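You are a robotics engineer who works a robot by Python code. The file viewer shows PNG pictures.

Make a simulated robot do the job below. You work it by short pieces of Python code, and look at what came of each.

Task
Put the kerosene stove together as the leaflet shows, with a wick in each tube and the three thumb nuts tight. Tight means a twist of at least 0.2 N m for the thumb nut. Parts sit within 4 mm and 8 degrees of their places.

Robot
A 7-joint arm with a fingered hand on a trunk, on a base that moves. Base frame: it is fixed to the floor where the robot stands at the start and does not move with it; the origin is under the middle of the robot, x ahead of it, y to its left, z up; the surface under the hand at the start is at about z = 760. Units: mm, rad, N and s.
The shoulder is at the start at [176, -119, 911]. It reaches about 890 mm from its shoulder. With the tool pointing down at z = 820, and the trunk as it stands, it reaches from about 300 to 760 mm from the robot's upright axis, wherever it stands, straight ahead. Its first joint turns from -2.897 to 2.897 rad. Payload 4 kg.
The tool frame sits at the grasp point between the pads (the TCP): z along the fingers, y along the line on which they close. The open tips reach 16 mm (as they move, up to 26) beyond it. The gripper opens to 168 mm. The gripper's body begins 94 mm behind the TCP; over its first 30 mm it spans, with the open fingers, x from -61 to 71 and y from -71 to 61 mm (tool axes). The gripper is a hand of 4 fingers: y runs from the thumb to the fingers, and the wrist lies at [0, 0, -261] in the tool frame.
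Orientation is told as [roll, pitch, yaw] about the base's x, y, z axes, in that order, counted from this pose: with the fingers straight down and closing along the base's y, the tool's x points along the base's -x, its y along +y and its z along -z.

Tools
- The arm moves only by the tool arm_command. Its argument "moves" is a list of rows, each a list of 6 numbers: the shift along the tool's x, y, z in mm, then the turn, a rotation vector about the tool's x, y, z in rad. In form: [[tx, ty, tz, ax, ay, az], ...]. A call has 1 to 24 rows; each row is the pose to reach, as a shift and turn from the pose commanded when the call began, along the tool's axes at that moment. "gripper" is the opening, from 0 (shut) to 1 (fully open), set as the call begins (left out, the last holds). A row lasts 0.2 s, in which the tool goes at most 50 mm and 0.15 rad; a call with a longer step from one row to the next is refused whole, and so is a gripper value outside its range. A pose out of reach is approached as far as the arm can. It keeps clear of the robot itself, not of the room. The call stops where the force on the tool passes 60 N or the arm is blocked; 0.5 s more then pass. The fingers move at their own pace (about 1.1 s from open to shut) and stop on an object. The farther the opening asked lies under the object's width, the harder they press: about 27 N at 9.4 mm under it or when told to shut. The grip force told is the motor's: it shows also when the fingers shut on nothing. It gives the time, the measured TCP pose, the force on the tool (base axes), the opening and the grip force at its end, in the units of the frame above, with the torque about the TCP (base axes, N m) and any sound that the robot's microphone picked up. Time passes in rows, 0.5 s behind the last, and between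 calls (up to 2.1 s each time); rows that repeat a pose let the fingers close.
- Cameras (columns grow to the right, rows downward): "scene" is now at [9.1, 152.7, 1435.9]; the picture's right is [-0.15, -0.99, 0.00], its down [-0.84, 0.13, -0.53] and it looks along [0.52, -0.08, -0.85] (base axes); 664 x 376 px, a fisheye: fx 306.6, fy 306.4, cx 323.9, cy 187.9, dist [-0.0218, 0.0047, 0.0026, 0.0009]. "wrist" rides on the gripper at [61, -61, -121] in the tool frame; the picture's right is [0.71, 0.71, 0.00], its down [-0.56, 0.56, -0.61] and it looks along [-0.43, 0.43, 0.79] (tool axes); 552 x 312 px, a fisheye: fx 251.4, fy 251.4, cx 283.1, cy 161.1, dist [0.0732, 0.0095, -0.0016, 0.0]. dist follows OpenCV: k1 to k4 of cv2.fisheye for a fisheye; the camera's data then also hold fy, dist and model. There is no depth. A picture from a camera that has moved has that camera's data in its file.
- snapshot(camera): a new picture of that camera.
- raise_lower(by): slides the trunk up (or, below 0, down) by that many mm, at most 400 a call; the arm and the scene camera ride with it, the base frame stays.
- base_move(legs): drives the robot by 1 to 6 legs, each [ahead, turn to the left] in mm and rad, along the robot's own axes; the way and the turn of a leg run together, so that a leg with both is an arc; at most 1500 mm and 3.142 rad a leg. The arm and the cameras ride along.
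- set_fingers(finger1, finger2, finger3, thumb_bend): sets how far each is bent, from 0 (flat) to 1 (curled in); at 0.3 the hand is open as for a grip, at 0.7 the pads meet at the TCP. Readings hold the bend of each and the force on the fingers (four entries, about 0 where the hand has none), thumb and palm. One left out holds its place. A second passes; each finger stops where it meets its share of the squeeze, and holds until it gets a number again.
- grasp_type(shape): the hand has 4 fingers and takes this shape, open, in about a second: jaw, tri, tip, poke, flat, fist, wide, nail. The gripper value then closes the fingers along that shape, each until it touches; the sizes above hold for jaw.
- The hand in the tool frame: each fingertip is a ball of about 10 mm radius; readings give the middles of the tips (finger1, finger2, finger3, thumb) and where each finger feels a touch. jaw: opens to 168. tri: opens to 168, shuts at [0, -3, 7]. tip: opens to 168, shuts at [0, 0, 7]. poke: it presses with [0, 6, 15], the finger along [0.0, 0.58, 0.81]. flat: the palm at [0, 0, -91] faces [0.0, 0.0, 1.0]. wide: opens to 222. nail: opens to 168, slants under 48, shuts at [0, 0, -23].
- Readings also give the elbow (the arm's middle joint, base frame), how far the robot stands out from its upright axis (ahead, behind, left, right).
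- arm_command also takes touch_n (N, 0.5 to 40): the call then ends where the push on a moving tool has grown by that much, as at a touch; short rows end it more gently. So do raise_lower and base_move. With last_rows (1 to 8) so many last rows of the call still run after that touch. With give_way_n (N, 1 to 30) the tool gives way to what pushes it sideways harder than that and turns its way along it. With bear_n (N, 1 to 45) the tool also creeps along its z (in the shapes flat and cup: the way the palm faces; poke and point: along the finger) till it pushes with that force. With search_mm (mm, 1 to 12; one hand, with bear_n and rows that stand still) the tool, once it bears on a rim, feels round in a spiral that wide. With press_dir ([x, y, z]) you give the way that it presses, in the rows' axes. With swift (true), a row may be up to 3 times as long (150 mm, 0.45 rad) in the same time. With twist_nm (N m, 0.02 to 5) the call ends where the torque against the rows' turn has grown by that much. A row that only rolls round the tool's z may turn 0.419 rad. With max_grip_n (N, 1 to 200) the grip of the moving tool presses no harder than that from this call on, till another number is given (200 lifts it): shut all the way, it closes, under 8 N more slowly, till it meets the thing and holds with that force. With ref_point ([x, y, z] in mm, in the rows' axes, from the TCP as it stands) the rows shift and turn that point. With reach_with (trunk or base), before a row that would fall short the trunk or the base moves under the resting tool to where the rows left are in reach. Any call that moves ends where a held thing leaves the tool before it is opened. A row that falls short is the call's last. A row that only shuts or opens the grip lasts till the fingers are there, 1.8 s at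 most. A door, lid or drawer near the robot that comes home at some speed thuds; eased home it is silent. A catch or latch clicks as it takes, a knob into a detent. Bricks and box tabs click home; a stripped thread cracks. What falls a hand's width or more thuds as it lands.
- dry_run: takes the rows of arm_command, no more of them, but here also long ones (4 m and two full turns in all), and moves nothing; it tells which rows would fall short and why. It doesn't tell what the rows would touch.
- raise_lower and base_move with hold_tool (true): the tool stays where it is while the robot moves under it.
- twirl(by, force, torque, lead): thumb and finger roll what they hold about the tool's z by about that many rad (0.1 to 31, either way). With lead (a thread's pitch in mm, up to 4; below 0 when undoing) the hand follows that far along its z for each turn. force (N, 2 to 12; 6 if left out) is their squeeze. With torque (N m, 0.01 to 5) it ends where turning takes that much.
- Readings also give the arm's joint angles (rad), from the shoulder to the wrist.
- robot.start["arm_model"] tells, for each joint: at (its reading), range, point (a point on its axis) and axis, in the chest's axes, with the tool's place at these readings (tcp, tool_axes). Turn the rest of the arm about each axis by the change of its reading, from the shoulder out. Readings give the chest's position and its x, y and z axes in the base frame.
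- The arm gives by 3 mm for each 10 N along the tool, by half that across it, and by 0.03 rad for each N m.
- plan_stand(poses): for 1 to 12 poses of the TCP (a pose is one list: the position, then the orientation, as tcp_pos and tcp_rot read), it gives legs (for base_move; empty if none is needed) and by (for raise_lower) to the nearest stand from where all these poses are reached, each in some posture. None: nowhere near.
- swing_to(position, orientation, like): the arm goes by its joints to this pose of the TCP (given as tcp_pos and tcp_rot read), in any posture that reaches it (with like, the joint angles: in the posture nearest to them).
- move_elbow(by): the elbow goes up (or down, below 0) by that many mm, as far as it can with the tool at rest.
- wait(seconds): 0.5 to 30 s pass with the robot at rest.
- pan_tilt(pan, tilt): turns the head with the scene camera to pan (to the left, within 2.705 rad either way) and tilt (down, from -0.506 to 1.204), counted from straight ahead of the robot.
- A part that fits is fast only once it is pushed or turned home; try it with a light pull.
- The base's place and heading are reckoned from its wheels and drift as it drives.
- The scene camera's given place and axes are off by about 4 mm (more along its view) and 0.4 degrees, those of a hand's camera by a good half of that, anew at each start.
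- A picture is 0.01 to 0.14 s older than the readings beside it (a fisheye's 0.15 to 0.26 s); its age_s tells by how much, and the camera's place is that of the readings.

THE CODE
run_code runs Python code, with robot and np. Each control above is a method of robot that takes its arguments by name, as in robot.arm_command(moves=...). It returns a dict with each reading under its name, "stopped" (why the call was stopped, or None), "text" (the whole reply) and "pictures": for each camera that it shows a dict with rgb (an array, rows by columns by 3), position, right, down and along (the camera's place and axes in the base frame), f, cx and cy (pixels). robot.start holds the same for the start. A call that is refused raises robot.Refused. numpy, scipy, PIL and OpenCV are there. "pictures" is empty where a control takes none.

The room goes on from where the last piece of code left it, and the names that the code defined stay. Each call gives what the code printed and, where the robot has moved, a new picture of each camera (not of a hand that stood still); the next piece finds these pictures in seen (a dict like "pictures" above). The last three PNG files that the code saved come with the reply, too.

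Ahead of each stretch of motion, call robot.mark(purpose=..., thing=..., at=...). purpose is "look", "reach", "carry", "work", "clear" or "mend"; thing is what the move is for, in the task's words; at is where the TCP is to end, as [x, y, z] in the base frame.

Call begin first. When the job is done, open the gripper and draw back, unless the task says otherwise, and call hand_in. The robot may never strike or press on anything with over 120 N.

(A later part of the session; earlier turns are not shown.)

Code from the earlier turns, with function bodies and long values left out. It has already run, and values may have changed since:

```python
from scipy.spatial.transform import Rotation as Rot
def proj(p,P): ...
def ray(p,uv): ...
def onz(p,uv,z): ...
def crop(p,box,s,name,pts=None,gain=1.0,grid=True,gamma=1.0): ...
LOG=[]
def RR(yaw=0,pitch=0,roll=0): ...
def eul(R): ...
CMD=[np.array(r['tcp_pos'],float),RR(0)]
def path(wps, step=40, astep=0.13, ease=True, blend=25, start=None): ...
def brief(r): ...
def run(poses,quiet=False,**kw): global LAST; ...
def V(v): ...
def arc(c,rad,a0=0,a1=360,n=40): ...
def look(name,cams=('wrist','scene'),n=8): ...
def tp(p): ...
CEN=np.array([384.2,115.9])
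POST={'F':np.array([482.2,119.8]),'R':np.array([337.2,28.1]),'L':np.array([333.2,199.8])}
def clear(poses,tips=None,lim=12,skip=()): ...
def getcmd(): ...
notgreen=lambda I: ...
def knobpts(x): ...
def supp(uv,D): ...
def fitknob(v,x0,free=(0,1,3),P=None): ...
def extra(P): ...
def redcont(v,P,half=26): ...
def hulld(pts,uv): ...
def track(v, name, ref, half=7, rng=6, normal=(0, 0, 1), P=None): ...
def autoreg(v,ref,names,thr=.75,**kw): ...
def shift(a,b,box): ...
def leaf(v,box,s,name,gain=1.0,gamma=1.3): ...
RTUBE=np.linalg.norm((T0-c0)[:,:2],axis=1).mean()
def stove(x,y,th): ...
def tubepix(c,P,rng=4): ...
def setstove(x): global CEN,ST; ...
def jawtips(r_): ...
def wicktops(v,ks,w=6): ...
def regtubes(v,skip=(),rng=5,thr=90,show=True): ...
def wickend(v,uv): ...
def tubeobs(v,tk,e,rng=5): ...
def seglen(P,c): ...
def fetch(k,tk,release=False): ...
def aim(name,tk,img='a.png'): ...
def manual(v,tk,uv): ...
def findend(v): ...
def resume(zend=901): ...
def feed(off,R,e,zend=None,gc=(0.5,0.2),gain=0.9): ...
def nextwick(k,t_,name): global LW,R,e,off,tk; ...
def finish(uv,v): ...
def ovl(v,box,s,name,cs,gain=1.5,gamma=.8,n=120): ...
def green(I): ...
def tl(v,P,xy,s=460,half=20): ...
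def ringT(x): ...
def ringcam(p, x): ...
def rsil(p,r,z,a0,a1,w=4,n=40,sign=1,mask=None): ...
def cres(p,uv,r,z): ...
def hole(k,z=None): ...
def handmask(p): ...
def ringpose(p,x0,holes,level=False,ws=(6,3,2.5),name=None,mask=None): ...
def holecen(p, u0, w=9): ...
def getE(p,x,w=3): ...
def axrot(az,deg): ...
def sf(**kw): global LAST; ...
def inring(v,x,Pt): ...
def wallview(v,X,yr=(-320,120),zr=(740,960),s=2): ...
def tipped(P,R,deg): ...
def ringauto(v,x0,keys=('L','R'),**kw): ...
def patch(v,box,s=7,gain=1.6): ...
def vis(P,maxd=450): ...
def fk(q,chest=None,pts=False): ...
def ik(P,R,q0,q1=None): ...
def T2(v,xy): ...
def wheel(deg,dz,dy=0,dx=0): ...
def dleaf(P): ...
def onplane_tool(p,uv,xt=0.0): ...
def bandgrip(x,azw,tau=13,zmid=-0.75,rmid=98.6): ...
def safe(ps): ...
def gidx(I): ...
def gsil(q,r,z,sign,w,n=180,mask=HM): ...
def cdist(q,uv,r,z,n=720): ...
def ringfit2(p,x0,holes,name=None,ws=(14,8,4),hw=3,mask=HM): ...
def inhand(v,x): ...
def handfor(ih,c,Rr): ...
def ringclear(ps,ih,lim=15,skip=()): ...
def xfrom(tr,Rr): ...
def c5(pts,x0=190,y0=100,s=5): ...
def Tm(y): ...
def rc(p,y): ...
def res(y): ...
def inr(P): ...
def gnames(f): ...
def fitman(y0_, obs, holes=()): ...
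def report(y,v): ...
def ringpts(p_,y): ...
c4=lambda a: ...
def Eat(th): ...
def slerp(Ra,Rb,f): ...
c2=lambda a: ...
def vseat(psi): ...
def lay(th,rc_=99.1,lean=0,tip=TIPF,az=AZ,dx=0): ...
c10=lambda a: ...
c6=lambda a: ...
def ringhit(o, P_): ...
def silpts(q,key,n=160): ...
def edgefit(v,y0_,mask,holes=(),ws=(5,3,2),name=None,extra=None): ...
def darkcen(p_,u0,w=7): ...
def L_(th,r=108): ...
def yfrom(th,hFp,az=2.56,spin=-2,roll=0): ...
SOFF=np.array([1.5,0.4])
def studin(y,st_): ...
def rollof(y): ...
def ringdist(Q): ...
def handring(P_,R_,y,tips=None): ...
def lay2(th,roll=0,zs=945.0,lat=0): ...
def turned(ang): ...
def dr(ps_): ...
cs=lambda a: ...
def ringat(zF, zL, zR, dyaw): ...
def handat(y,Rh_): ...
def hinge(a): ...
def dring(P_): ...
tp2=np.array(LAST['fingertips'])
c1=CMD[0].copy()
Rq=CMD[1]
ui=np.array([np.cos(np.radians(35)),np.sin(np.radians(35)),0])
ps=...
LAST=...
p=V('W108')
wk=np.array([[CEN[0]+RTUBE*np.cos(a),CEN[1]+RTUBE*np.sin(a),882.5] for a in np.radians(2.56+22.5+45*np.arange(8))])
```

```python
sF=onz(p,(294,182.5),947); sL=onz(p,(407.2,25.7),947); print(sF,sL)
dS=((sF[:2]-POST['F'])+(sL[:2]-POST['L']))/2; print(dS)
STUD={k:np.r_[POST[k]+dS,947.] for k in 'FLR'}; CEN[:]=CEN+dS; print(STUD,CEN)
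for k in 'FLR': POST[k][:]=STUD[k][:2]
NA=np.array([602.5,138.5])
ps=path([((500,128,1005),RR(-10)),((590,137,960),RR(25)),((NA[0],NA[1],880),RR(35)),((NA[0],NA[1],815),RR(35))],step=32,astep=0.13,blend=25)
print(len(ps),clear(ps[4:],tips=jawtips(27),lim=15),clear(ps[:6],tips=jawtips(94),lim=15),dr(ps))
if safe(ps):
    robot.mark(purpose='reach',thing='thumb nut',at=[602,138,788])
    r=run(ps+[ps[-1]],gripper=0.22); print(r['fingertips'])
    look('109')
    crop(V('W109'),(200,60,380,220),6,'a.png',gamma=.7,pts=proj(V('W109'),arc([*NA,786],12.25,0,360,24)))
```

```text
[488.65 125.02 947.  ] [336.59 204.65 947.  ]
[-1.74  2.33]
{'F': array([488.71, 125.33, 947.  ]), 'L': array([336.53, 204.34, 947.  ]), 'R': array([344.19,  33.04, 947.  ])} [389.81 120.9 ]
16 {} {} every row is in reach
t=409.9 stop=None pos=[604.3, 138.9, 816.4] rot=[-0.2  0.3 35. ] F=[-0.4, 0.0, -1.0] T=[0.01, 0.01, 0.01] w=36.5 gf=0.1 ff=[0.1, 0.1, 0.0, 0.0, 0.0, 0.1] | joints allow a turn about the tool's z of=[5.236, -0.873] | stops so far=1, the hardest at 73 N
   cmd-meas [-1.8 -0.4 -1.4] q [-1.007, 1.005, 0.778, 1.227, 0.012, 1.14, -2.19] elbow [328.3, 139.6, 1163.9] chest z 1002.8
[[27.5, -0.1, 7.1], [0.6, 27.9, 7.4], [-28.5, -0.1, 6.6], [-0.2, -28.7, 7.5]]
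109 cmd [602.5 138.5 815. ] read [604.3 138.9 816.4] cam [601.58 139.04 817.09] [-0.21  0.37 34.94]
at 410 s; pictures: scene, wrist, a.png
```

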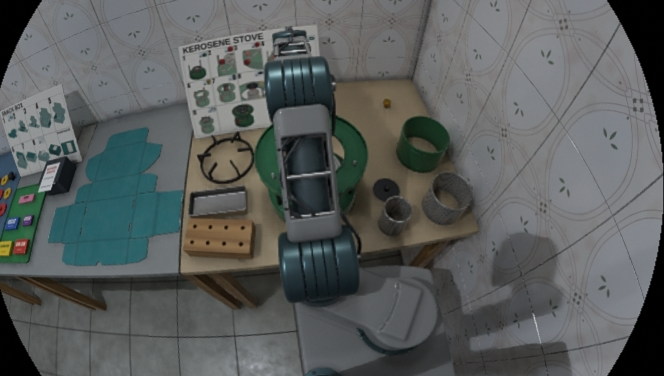

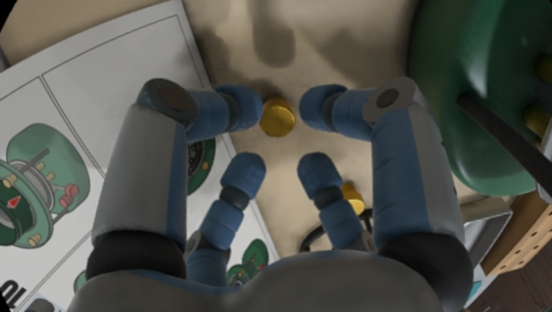

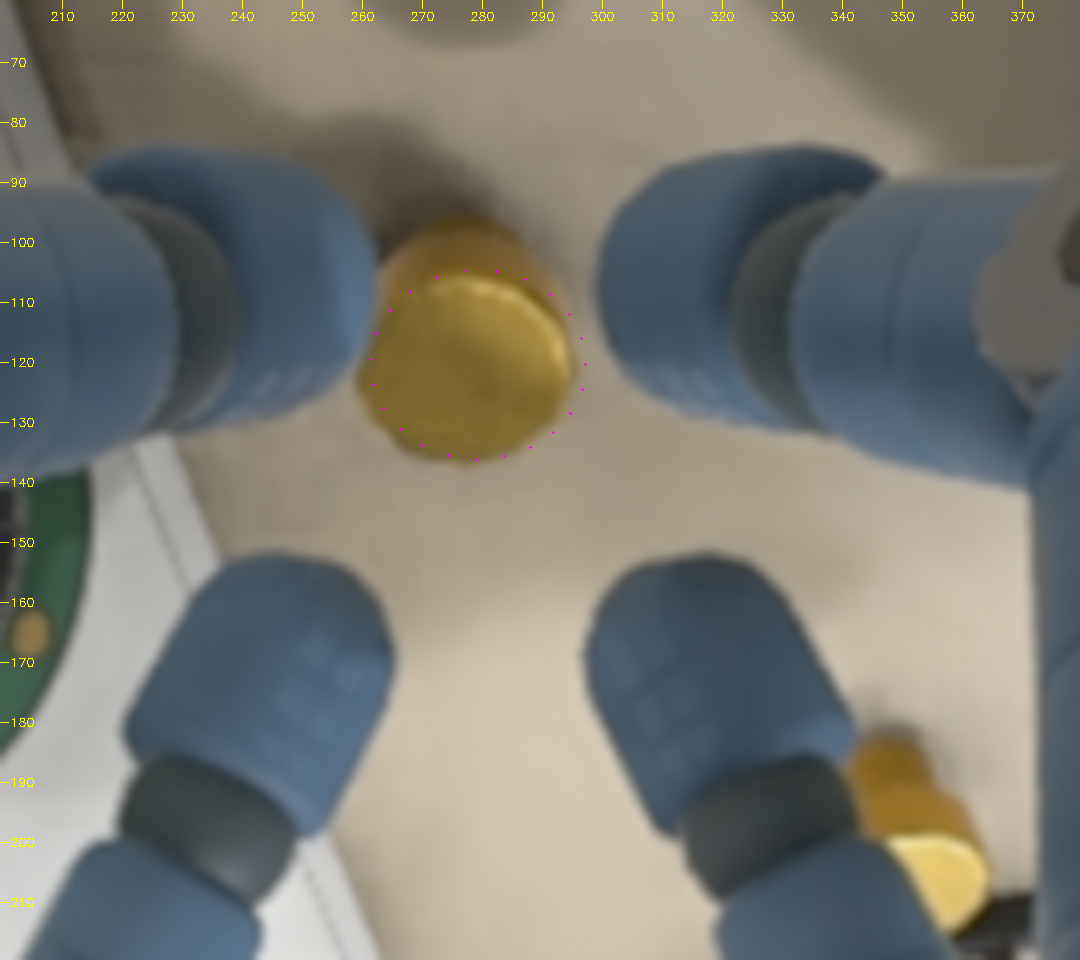

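```python
def off_to(v,uv,z):
    p_=V(v); P_=onz(p_,uv,z); t_,R_=tp(p_); return P_,P_-t_
Pn,o=off_to('W109',(277.4,120.9),786); print(Pn,o)
c1=CMD[0].copy(); Rq=CMD[1]; tgt=np.r_[c1[:2]+0.8*o[:2],787.5+(c1[2]-LAST['tcp_pos'][2])*.5]
ps=path([(np.r_[tgt[:2],805],Rq),(tgt,Rq)],step=11,blend=3)
r=run(ps)
r=run([(tgt,Rq)]*3,gripper=0.0,max_grip_n=10); print(r['fingertips'])
look('110',cams=('wrist',),n=4)
crop(V('W110'),(200,60,380,220),6,'a.png',gamma=.7)
```

```text
[603.76 138.34 786.  ] [  2.18  -0.7  -31.09]
t=411.1 stop=None pos=[605.3, 136.7, 789.6] rot=[-0.2  0.2 35. ] F=[0.3, -0.4, -0.1] T=[-0.03, -0.02, -0.01] w=36.5 gf=0.0 ff=[0.0, 0.0, 0.0, 0.1, 0.0, 0.0] | joints allow a turn about the tool's z of=[5.236, -0.873] | stops so far=1, the hardest at 73 N
   cmd-meas [-1.06  1.24 -2.8 ] q [-1.009, 1.014, 0.819, 1.239, 0.01, 1.086, -2.196] elbow [338.8, 137.4, 1151.5] chest z 1000.7
t=412.7 stop=None pos=[603.8, 136.9, 787.5] rot=[-0.2  0.3 35. ] F=[0.2, 0.6, -0.5] T=[0.02, 0.03, 0.01] w=21.3 gf=7.3 ff=[5.0, 7.3, 6.8, 0.0, 7.0, 0.1] | mean force=[-0.06, 0.0, 0.13] | touch=[[11.2, 1.1, 6.2], [-1.0, 13.9, 7.3], [-14.8, 1.6, 6.3], [-0.6, -11.9, 5.9]] | joints allow a turn about the tool's z of=[5.236, -0.873] | stops so far=1, the hardest at 73 N
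   cmd-meas [ 0.44  1.04 -0.7 ] q [-1.009, 1.014, 0.819, 1.241, 0.012, 1.084, -2.196] elbow [338.8, 137.4, 1151.5] chest z 1000.7
[[19.4, 0.6, 5.6], [0.7, 21.0, 7.4], [-21.9, 0.2, 6.5], [0.0, -19.2, 6.0]]
110 cmd [604.24 137.94 786.8 ] read [603.8 136.9 787.5] cam [604.17 135.63 788.85] [-0.27  0.34 34.89]
at 413 s; pictures: scene, wrist, a.png
```

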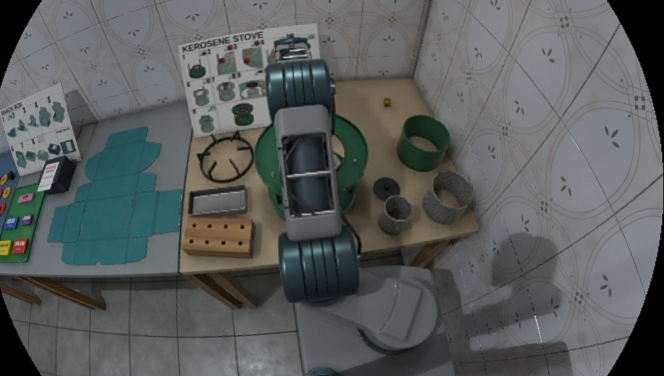

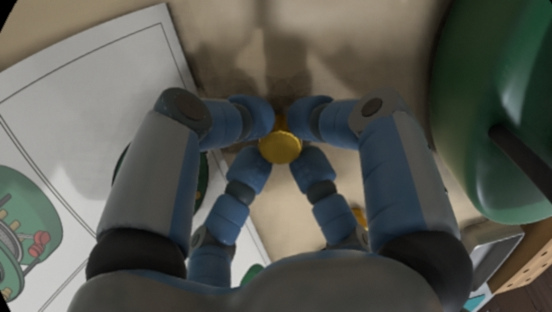

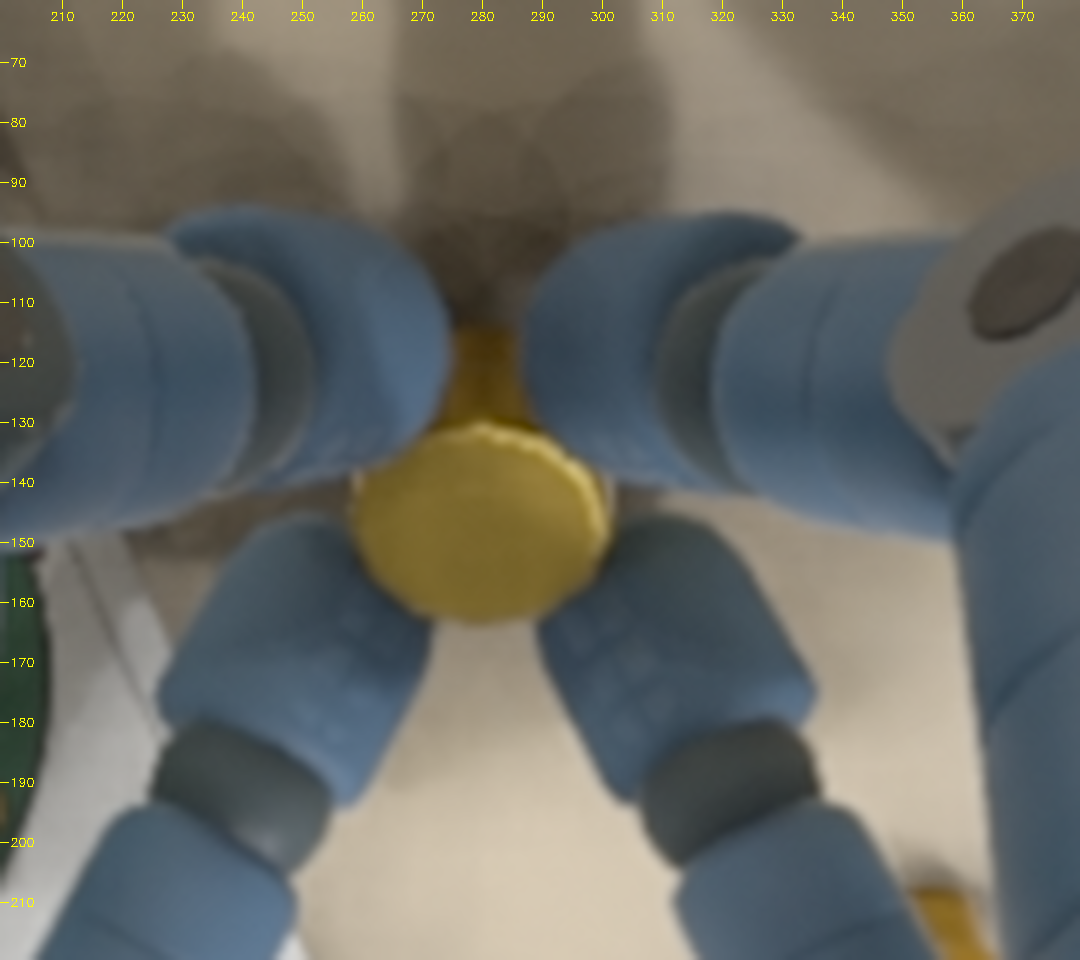

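```python
def intool(v,uv,zt):
    p_=V(v); t_,R_=tp(p_); o_=R_.T@(p_['position']-t_); d_=R_.T@ray(p_,np.array(uv,float)).reshape(3); return o_+d_*(zt-o_[2])/d_[2]
t_,R_=tp(V('W110')); print('nut in tool',intool('W110',(279.9,146.8),t_[2]-786),t_)
c1=CMD[0].copy(); S_=STUD['F']
ps=path([(np.r_[c1[:2]+[-2,0],850],RR(35)),((590,136,960),RR(52)),((540,130,1003),RR(70)),((S_[0]+6,S_[1],1000),RR(80)),((S_[0],S_[1],992),RR(80))],step=32,astep=0.13,blend=25)
print(len(ps),clear(ps,lim=12,skip=('table',)),dr(ps))
if safe(ps):
    robot.mark(purpose='carry',thing='thumb nut',at=[489,125,972])
    r=run(ps+[ps[-1]]); print(r['fingertips'])
    look('111',cams=('wrist',))
    crop(V('W111'),(240,80,320,170),10,'a.png',gamma=.7,pts=proj(V('W111'),np.array([S_,S_-[0,0,13.4]])))
```

```text
nut in tool [-1.67  1.06  2.85] [604.17 135.63 788.85]
11 {} every row is in reach
t=415.6 stop=None pos=[488.3, 124.2, 993.3] rot=[-0.1 -0.1 79.7] F=[0.3, 0.1, -0.5] T=[0.01, 0.01, 0.02] w=21.3 gf=6.6 ff=[5.0, 7.9, 7.8, 0.1, 7.1, 0.0] | touch=[[11.6, 0.8, 6.6], [-1.7, 13.4, 6.4], [-14.7, 1.5, 5.8], [-1.4, -11.5, 5.8]] | joints allow a turn about the tool's z of=[6.283, -1.222] | stops so far=1, the hardest at 73 N
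   cmd-meas [ 0.41  1.13 -1.3 ] q [-1.405, 1.559, 0.459, 1.11, -0.356, 1.569, -2.759] elbow [207.3, 142.0, 1214.5] chest z 996.9
[[19.4, 0.6, 5.6], [0.7, 21.0, 7.4], [-21.3, 0.2, 6.7], [0.0, -19.2, 6.0]]
111 cmd [488.71 125.33 992.  ] read [488.3 124.2 993.3] cam [486.08 125.02 992.57] [-0.22 -0.09 79.71]
at 416 s; pictures: scene, wrist, a.png
```

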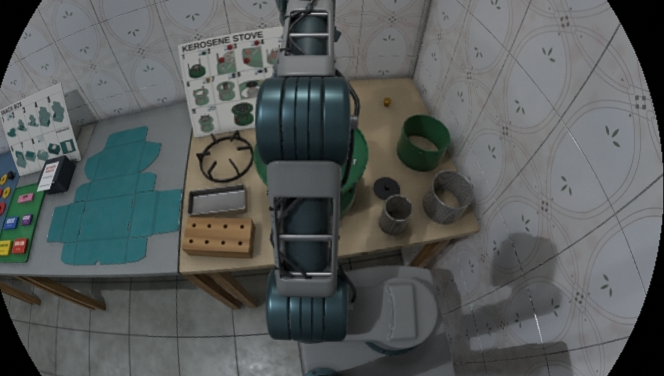

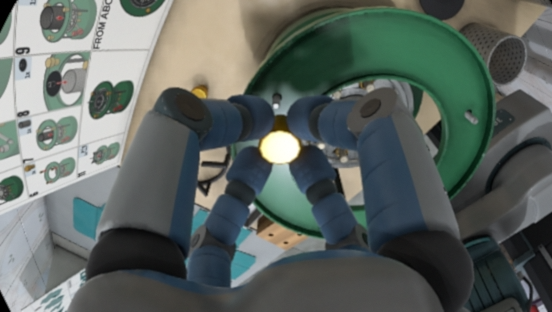

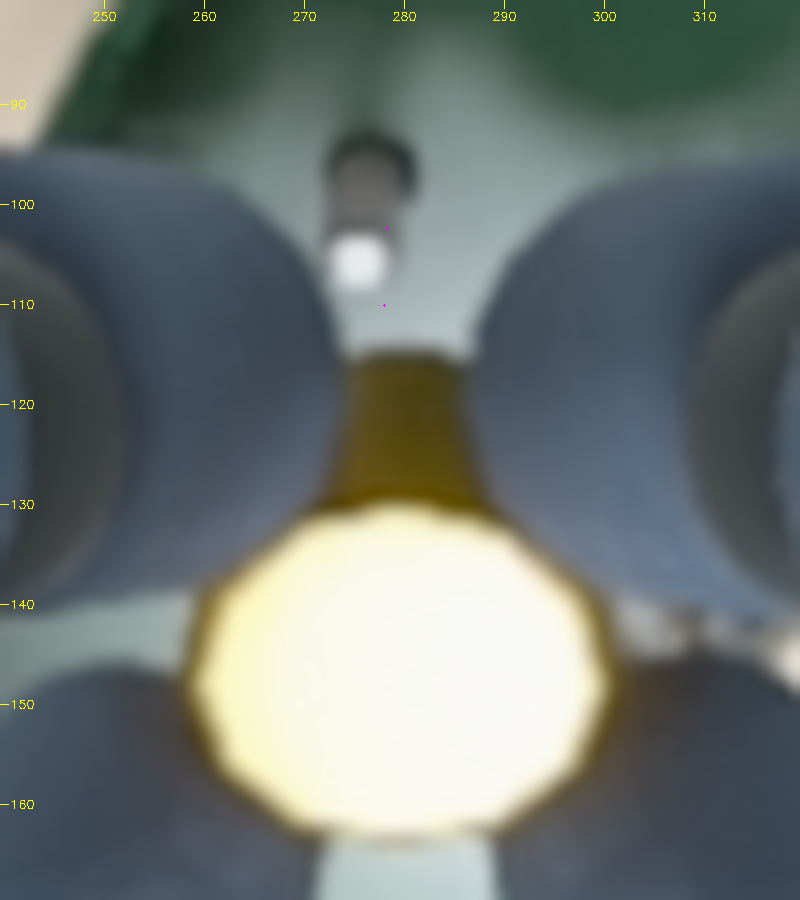

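```python
for zt in (1.5,2.85): print('head',intool('W111',(279.7,146.6),zt).round(2))
for zt in (27,28.3): e=intool('W111',(279.8,114.3),zt); print('foot edge',e.round(2),'-> axis',(e[:2]-9*np.array([.7071,-.7071])).round(2))
for zt in (45,46,47): print('stud tip',intool('W111',(275.3,105.9),zt).round(2))
print('hole',intool('W111',(276.5,97),59.4).round(2))
p=V('W111'); print('R stud',onz(p,(474.5,120.5),947),STUD['R'],'F',onz(p,(275.3,105.9),947))
crop(p,(455,100,490,135),20,'b.png',gamma=.7)
```

```text
head [-0.98  0.23  1.5 ]
head [-1.65  0.88  2.85]
foot edge [ 4.71 -5.58 27.  ] -> axis [-1.65  0.78]
foot edge [ 4.23 -5.12 28.3 ] -> axis [-2.13  1.25]
stud tip [ 0.56 -6.24 45.  ]
stud tip [ 0.2  -5.92 46.  ]
stud tip [-0.15 -5.6  47.  ]
hole [ 1.5  -6.33 59.4 ]
R stud [348.04  30.84 947.  ] [344.19  33.04 947.  ] F [492.15 123.63 947.  ]
at 416 s; pictures: b.png
```

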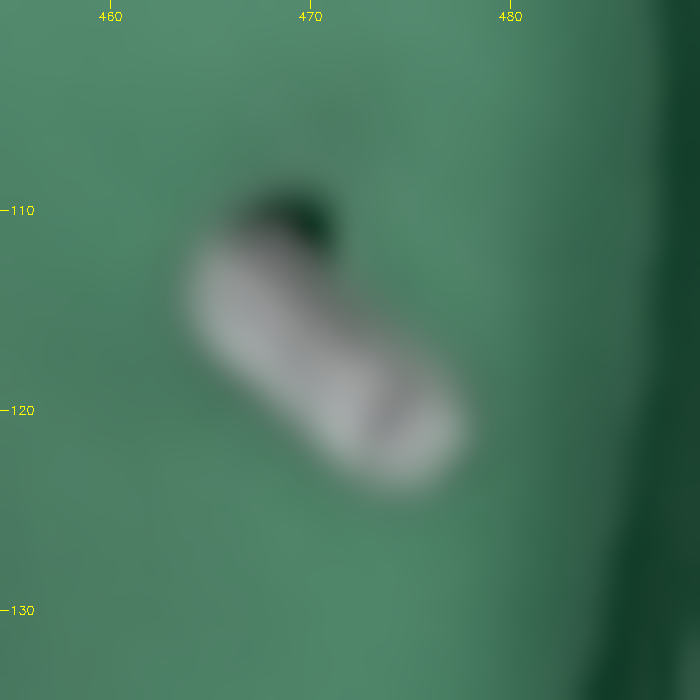

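```python
c1=CMD[0].copy(); Rq=CMD[1]; dv=Rq@np.array([1.7,-6.6,0]); dv[2]=0
ps=[(c1+dv*.6+[0,0,-3],Rq),(c1+dv*.95+[0,0,-8],Rq),(c1+dv*.95+[0,0,-10.5],Rq)]
r=run(ps+[ps[-1]])
look('112',cams=('wrist',))
p=V('W112'); crop(p,(250,85,310,140),16,'a.png',gamma=.7); crop(p,(455,100,500,145),16,'b.png',gamma=.7)
```

```text
t=417.0 stop=None pos=[493.6, 121.6, 980.8] rot=[-0.1 -0.1 79.7] F=[0.5, 0.8, -1.1] T=[0.0, -0.01, 0.0] w=21.7 gf=8.9 ff=[6.0, 9.4, 9.4, 0.1, 7.9, 0.0] | touch=[[10.9, 0.7, 6.5], [-1.1, 14.2, 6.5], [-14.2, -0.4, 5.9], [-0.4, -11.8, 5.9]] | joints allow a turn about the tool's z of=[6.283, -1.222] | stops so far=1, the hardest at 73 N
   cmd-meas [1.01 1.05 0.7 ] q [-1.433, 1.611, 0.531, 1.038, -0.497, 1.569, -2.642] elbow [215.1, 136.7, 1208.7] chest z 997.4
112 cmd [494.61 122.65 981.5 ] read [493.6 121.6 980.8] cam [494.55 121.47 981.68] [-0.23 -0.04 79.65]
at 417 s; pictures: scene, wrist, a.png, b.png
```

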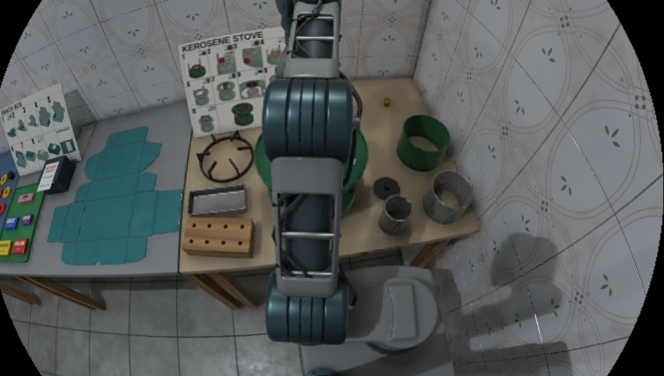

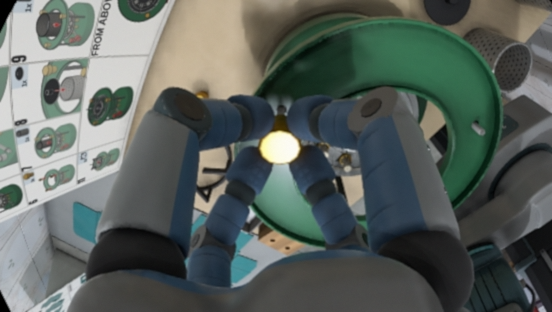

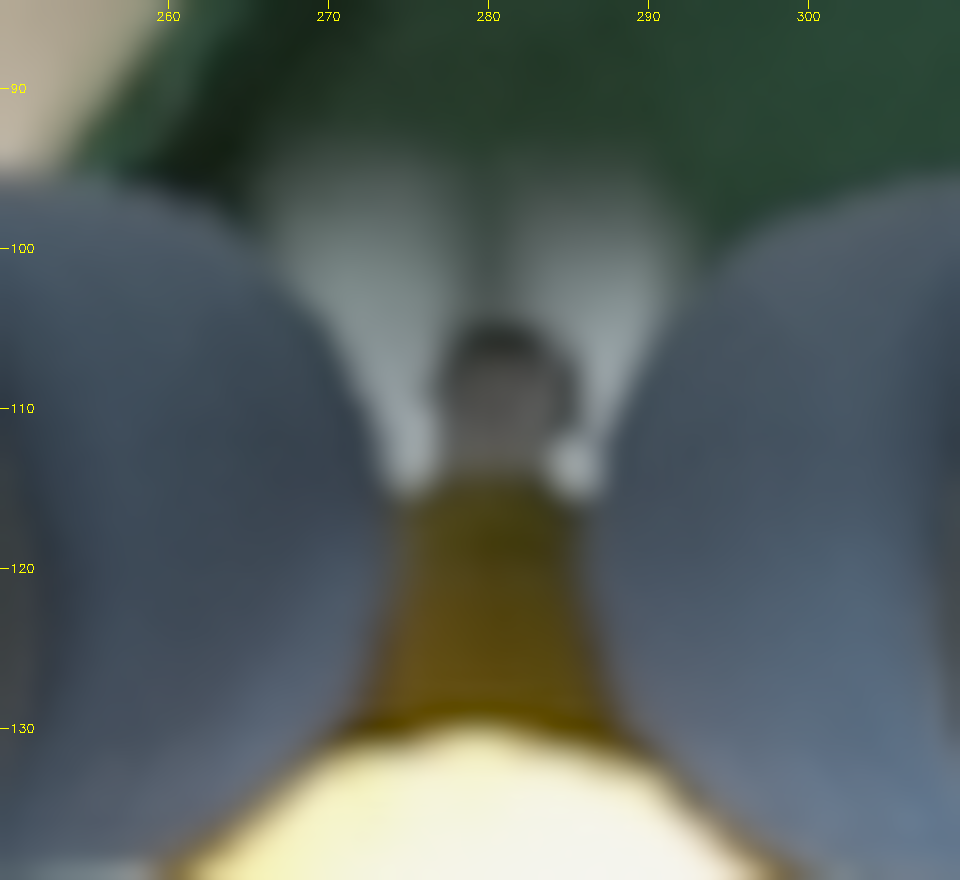

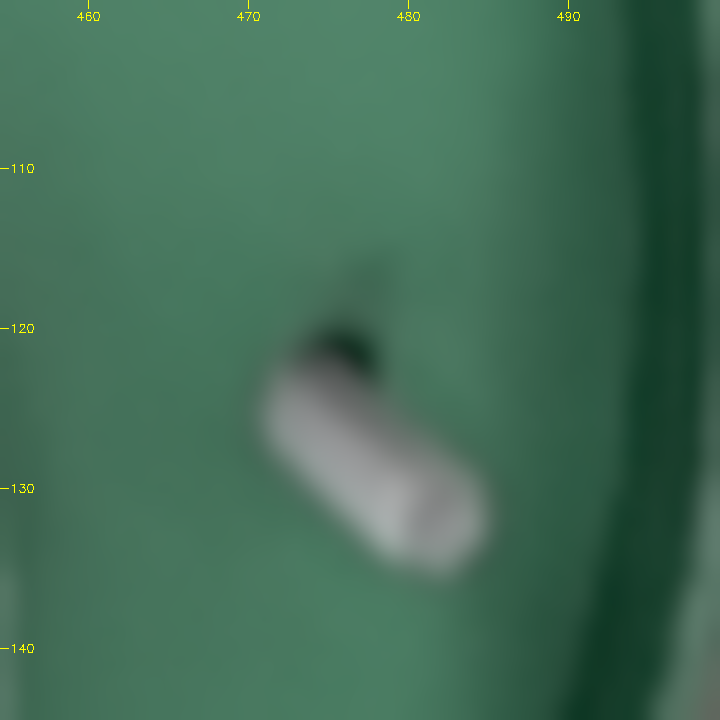

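```python
h=intool('W112',(281.2,108.6),47.7); print('hole',h.round(2),'stud',(h[:2]-[1.3,-0.4]).round(2))
t_,R_=tp(p); sR=onz(p,(482,132.3),947); print('by R stud',(R_.T@(sR+[144.11,92.79,0]-t_)).round(2))
e=h[:2]-[1.3,-0.4]-np.array([-1.5,0.7]); print('error',e)
c1=CMD[0].copy(); Rq=CMD[1]; dv=Rq@np.r_[e,0]*.7; dv[2]=0
if np.hypot(*e)<2.5:
    robot.mark(purpose='carry',thing='thumb nut',at=[494,122,970])
    ps=[(c1+dv+[0,0,-z],Rq) for z in (2,4,6,8,10,12,14,16,18,20,22)]
    r=run(ps,touch_n=3); print(r['fingertips'])
    look('113',cams=('wrist',),n=4); crop(V('W113'),(240,80,320,170),10,'a.png',gamma=.7)
```

```text
hole [ 1.08 -0.76 47.7 ] stud [-0.22 -0.36]
by R stud [-1.15 -0.11 34.69]
error [ 1.28 -1.06]
t=419.1 stop=stopped in row 8: the force on the tool changed by as much as was asked; the commanded pose now lies on the row's line, as far along as the tool got pos=[496.9, 121.7, 971.5] rot=[-0.1 -0.1 79.7] F=[0.7, -0.6, 1.4] T=[-0.02, -0.04, 0.02] w=22.0 gf=9.9 ff=[6.8, 10.9, 11.3, 0.0, 9.7, 0.0] | touch=[[10.6, 0.7, 6.1], [-0.9, 13.5, 6.6], [-15.1, -0.9, 6.2], [-0.7, -11.9, 6.6]] | joints allow a turn about the tool's z of=[6.283, -1.222] | stops so far=1, the hardest at 73 N | stopped in row 8=the force on the tool changed by as much as was asked; the commanded pose now lies on the row's line, as far along as the tool got
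   cmd-meas [0. 0. 0.] q [-1.503, 1.682, 0.595, 0.974, -0.511, 1.569, -2.63] elbow [215.9, 132.3, 1195.2] chest z 997.4
[[17.8, 0.6, 5.8], [0.3, 20.3, 7.4], [-21.1, 0.3, 5.8], [0.0, -19.2, 6.0]]
113 cmd [496.9 121.7 971.5] read [496.9 121.7 971.5] cam [494.94 120.62 970.3 ] [-0.16  0.03 79.68]
at 419 s; pictures: scene, wrist, a.png
```

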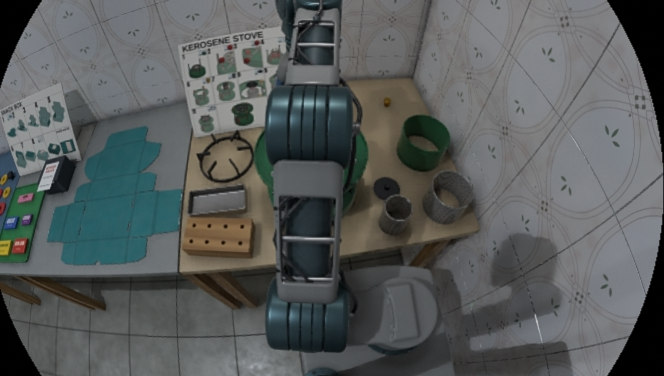

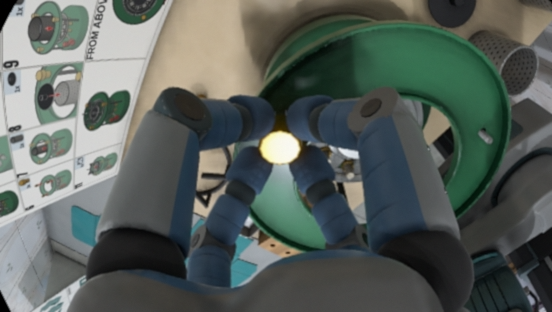

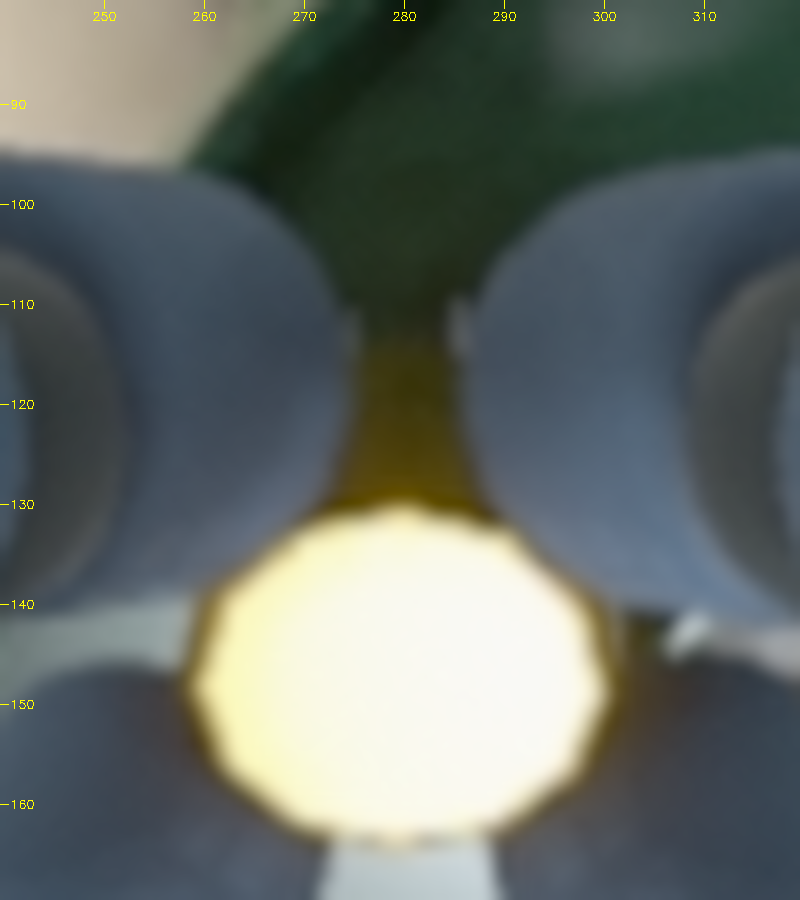

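```python
p=V('W113'); t_,R_=tp(p); crop(p,(465,110,505,150),16,'b.png',gamma=.7)
CMD[1]=Rq; CMD[0]=getcmd(); print(CMD[0])
def spinrows(total,vmax=0.4,shift=(0,0,0)):
    a=abs(total); n_=int(np.ceil(a/vmax+0.9)); w=np.ones(n_); 
    if n_>2: w[0]=.5; w[-1]=.6
    c=np.cumsum(w)/w.sum()*total
    return [[float(shift[0]),float(shift[1]),float(shift[2]),0,0,float(k)] for k in c]
def spin(total,vmax=0.4,**kw):
    global LAST
    R_s=CMD[1]; y0=LAST['tcp_rot'][2]; j0=LAST['joint angles'][6]
    r=robot.arm_command(moves=spinrows(total,vmax),**kw); LAST=r; LOG.append(r['text']); brief(r); print('   q',r['joint angles'],r['fingertips'])
    if r['stopped'] or 'out of reach' in r['text']: CMD[1]=RR(np.degrees(r['tcp_rot'][2]))
    else: CMD[1]=R_s@Rot.from_rotvec([0,0,total]).as_matrix()
    CMD[0]=getcmd(); return r
print(robot.dry_run(moves=spinrows(5.4))['text'][:200])
robot.mark(purpose='work',thing='thumb nut',at=[496,122,961])
r=spin(5.4,bear_n=4,twist_nm=0.15); print(CMD[0])
look('114',cams=('wrist',),n=4); crop(V('W114'),(240,80,320,170),10,'a.png',gamma=.7)
```

```text
[495.36 120.42 970.  ]
every row is in reach
fingertips at the last pose, as now bent (base frame): [[507.0, 107.0, 964.0], [480.0, 108.0, 963.0], [481.0, 137.0, 964.0], [509.0, 133.0, 964.0]]
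t=422.6 stop=None pos=[496.0, 121.2, 969.2] rot=[ -0.2  -0.1 130.1] F=[-1.7, 2.2, 2.0] T=[0.07, 0.03, -0.01] w=21.6 gf=10.2 ff=[6.2, 10.5, 12.5, 0.0, 9.2, 0.1] | touch=[[11.3, 1.2, 6.5], [-0.8, 14.3, 5.9], [-14.8, 0.5, 5.8], [-0.5, -11.9, 6.1]] | joints allow a turn about the tool's z of=[1.92, -6.283] | stops so far=1, the hardest at 73 N
   q [-1.18, 1.075, 0.6, 0.97, 1.48, 1.571, 1.066] [[18.9, 0.4, 5.9], [0.3, 20.3, 7.4], [-21.1, 0.3, 5.8], [0.0, -19.2, 6.0]]
[495.9  120.93 969.02]
114 cmd [495.9  120.93 969.02] read [496.  121.2 969.2] cam [494.35 120.26 969.34] [ -0.07   0.   130.23]
at 423 s; pictures: scene, wrist, b.png, a.png
```

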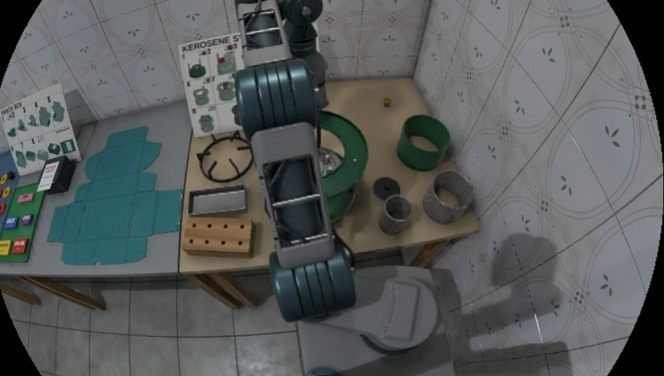

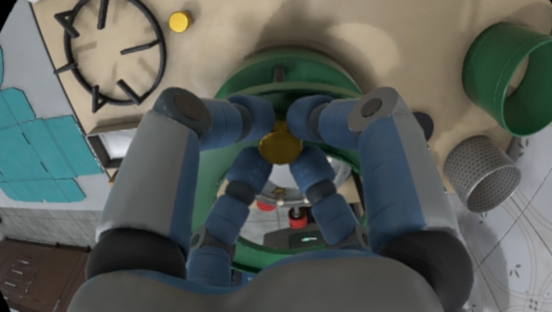

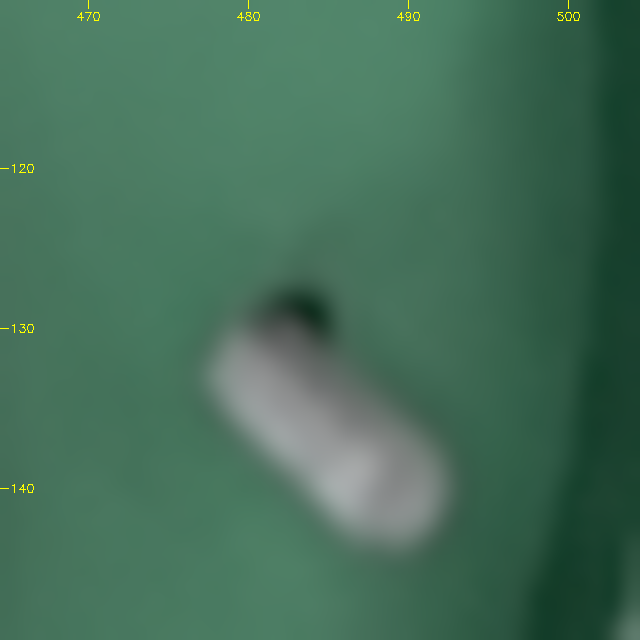

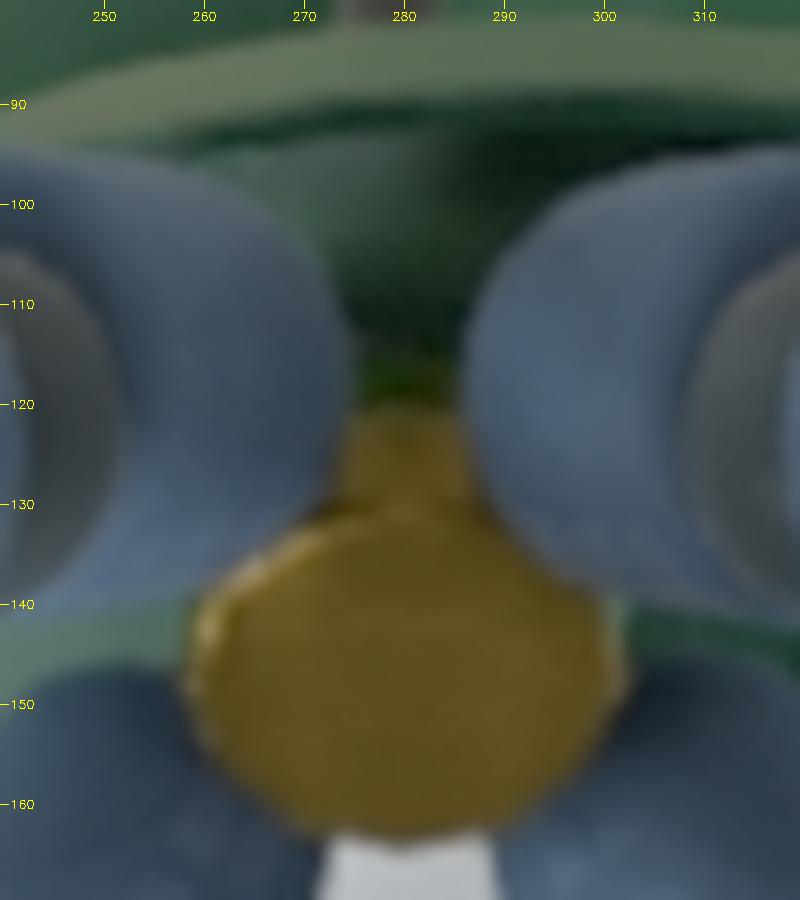

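```python
def allow(): return LAST.get("joints allow a turn about the tool's z of")
r=spin(1.75,bear_n=4,twist_nm=0.15); print(allow())
if not r['stopped']:
    rows=[[0,0,0,0,0,0]]+spinrows(-8.2,0.41)
    print(len(rows),robot.dry_run(moves=rows)['text'][:200])
```

```text
t=424.4 stop=None pos=[493.5, 121.8, 965.2] rot=[ 0.4  0.3 29.6] F=[-5.4, 2.4, 1.4] T=[0.06, 0.1, -0.01] w=21.7 gf=10.6 ff=[6.9, 12.9, 10.0, 0.0, 8.4, 0.0] | touch=[[11.9, 1.0, 5.9], [-1.1, 13.5, 7.2], [-14.4, 1.3, 6.5], [-0.6, -13.0, 6.0]] | joints allow a turn about the tool's z of=[0.175, -6.283] | stops so far=1, the hardest at 73 N
   q [-1.189, 1.087, 0.614, 0.965, 1.48, 1.573, 2.819] [[18.9, 0.4, 5.9], [0.3, 20.3, 7.4], [-21.1, 0.3, 5.8], [0.0, -19.2, 6.0]]
[0.175, -6.283]
Traceback (most recent call last):
  File "code226", line 5, in <module>
    print(len(rows),robot.dry_run(moves=rows)['text'][:200])
                    ~~~~~~~~~~~~~^^^^^^^^^^^^
Refused: -7.139303482587064 is not a number from -6.98132 to 6.98132
at 424 s; pictures: scene, wrist
```

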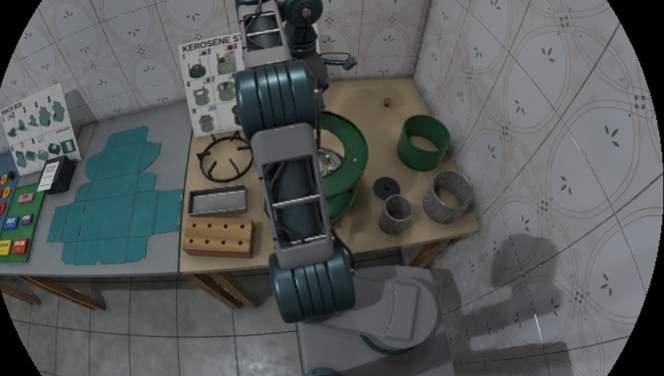

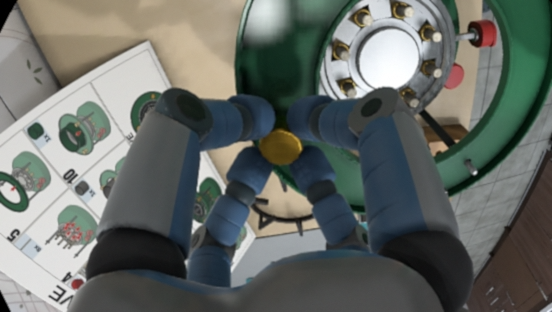

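```python
print(CMD[0],np.degrees(eul(CMD[1])))
def unwind(total,dxy=(0,0,0),g=0.21):
    global LAST
    sh=CMD[1].T@np.array(dxy,float); R_s=CMD[1]; c=CMD[0].copy()
    rows=[list(map(float,np.r_[sh*.5,0,0,0])),list(map(float,np.r_[sh,0,0,0]))]+spinrows(total,0.41,sh)
    r=robot.arm_command(moves=rows,gripper=g); LAST=r; LOG.append(r['text']); brief(r); print('   q',r['joint angles'])
    assert not r['stopped'] and 'out of reach' not in r['text']
    CMD[0]=c+np.array(dxy,float); CMD[1]=R_s@Rot.from_rotvec([0,0,total]).as_matrix(); return r
r=unwind(-6.7,np.r_[np.array([492.3,122.8])-CMD[0][:2],0])
look('115',cams=('wrist',),n=4); crop(V('W115'),(240,90,320,180),10,'a.png',gamma=.7); print(CMD[0],allow())
```

```text
[495.82 120.37 965.77] [ 0.    0.   30.34]
t=428.8 stop=None pos=[493.6, 123.3, 966.5] rot=[ 0.1  0.  54.1] F=[0.3, -0.1, -0.1] T=[0.01, 0.02, 0.02] w=35.7 gf=0.0 ff=[0.0, 0.0, 0.0, 0.1, 0.1, 0.0] | joints allow a turn about the tool's z of=[6.283, -1.571] | stops so far=1, the hardest at 73 N
   q [-1.433, 1.527, 0.48, 1.189, 0.0, 1.473, -2.611]
115 cmd [492.3  122.8  965.77] read [493.6 123.3 966.5] cam [491.31 123.5  966.48] [ 0.06  0.08 54.13]
[492.3  122.8  965.77] [6.283, -1.571]
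at 429 s; pictures: scene, wrist, a.png
```

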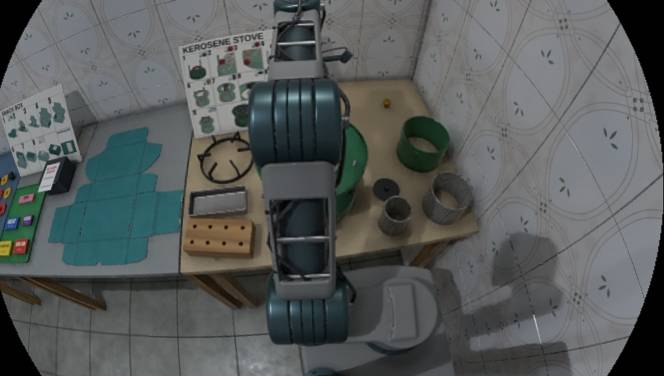

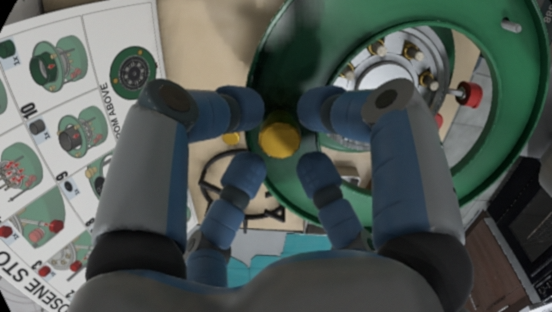

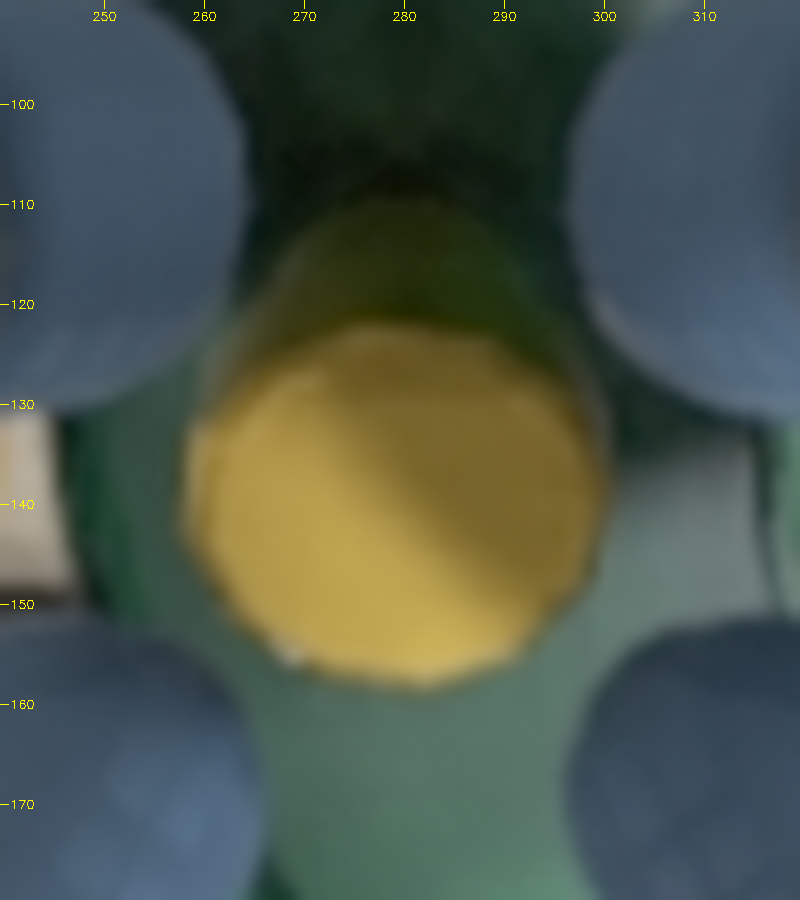

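```python
p=V('W115'); t_,R_=tp(p); crop(p,(495,8,535,45),16,'b.png',gamma=.7)
sL=onz(p,(516.5,28),947); sFe=sL+(STUD['F']-STUD['L']); print('L',sL,'F by L',sFe,'in tool',R_.T@(sFe-t_))
for zt in (0,2,4,6): print(zt,intool('W115',(279.3,140.3),zt).round(2))
```

```text
L [355.92  19.13 947.  ] F by L [508.1  -59.88 947.  ] in tool [ 138.74 -121.08   19.57]
0 [ 2.73 -3.74  0.  ]
2 [ 1.78 -2.83  2.  ]
4 [ 0.84 -1.92  4.  ]
6 [-0.11 -1.01  6.  ]
at 429 s; pictures: b.png
```

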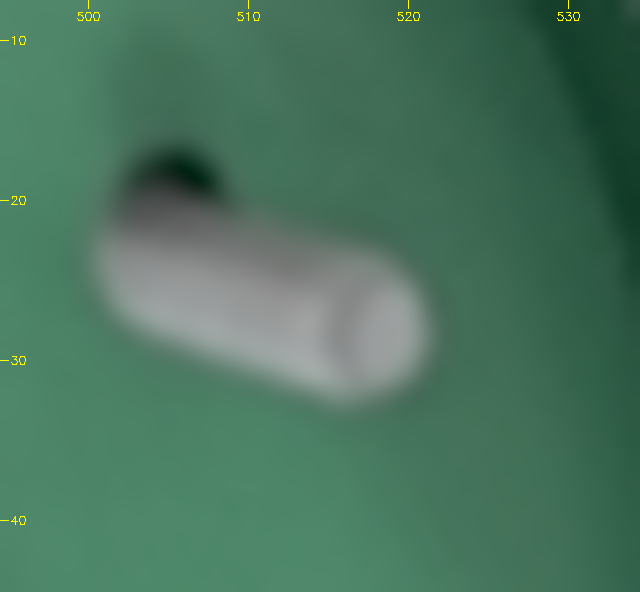

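```python
look('115',cams=('scene',),n=4)
wk=np.array([[CEN[0]+RTUBE*np.cos(a),CEN[1]+RTUBE*np.sin(a),882.5] for a in np.radians(2.56+22.5+45*np.arange(8))])
mod=np.vstack([wk,np.array(list(STUD.values())),arc([*CEN,940.9],123.8,0,360,120),arc([*CEN,937.3],72,0,360,90),[[270,116,842]]])
crop(p,(230,0,552,240),3,'a.png',gamma=.7,pts=proj(p,mod))
crop(V('S115'),(320,110,400,240),7,'b.png',gamma=.7,pts=proj(V('S115'),mod)+SOFF)
print(onz(p,(518,28.2),947))
```

```text
[354.55  18.75 947.  ]
at 429 s; pictures: a.png, b.png
```

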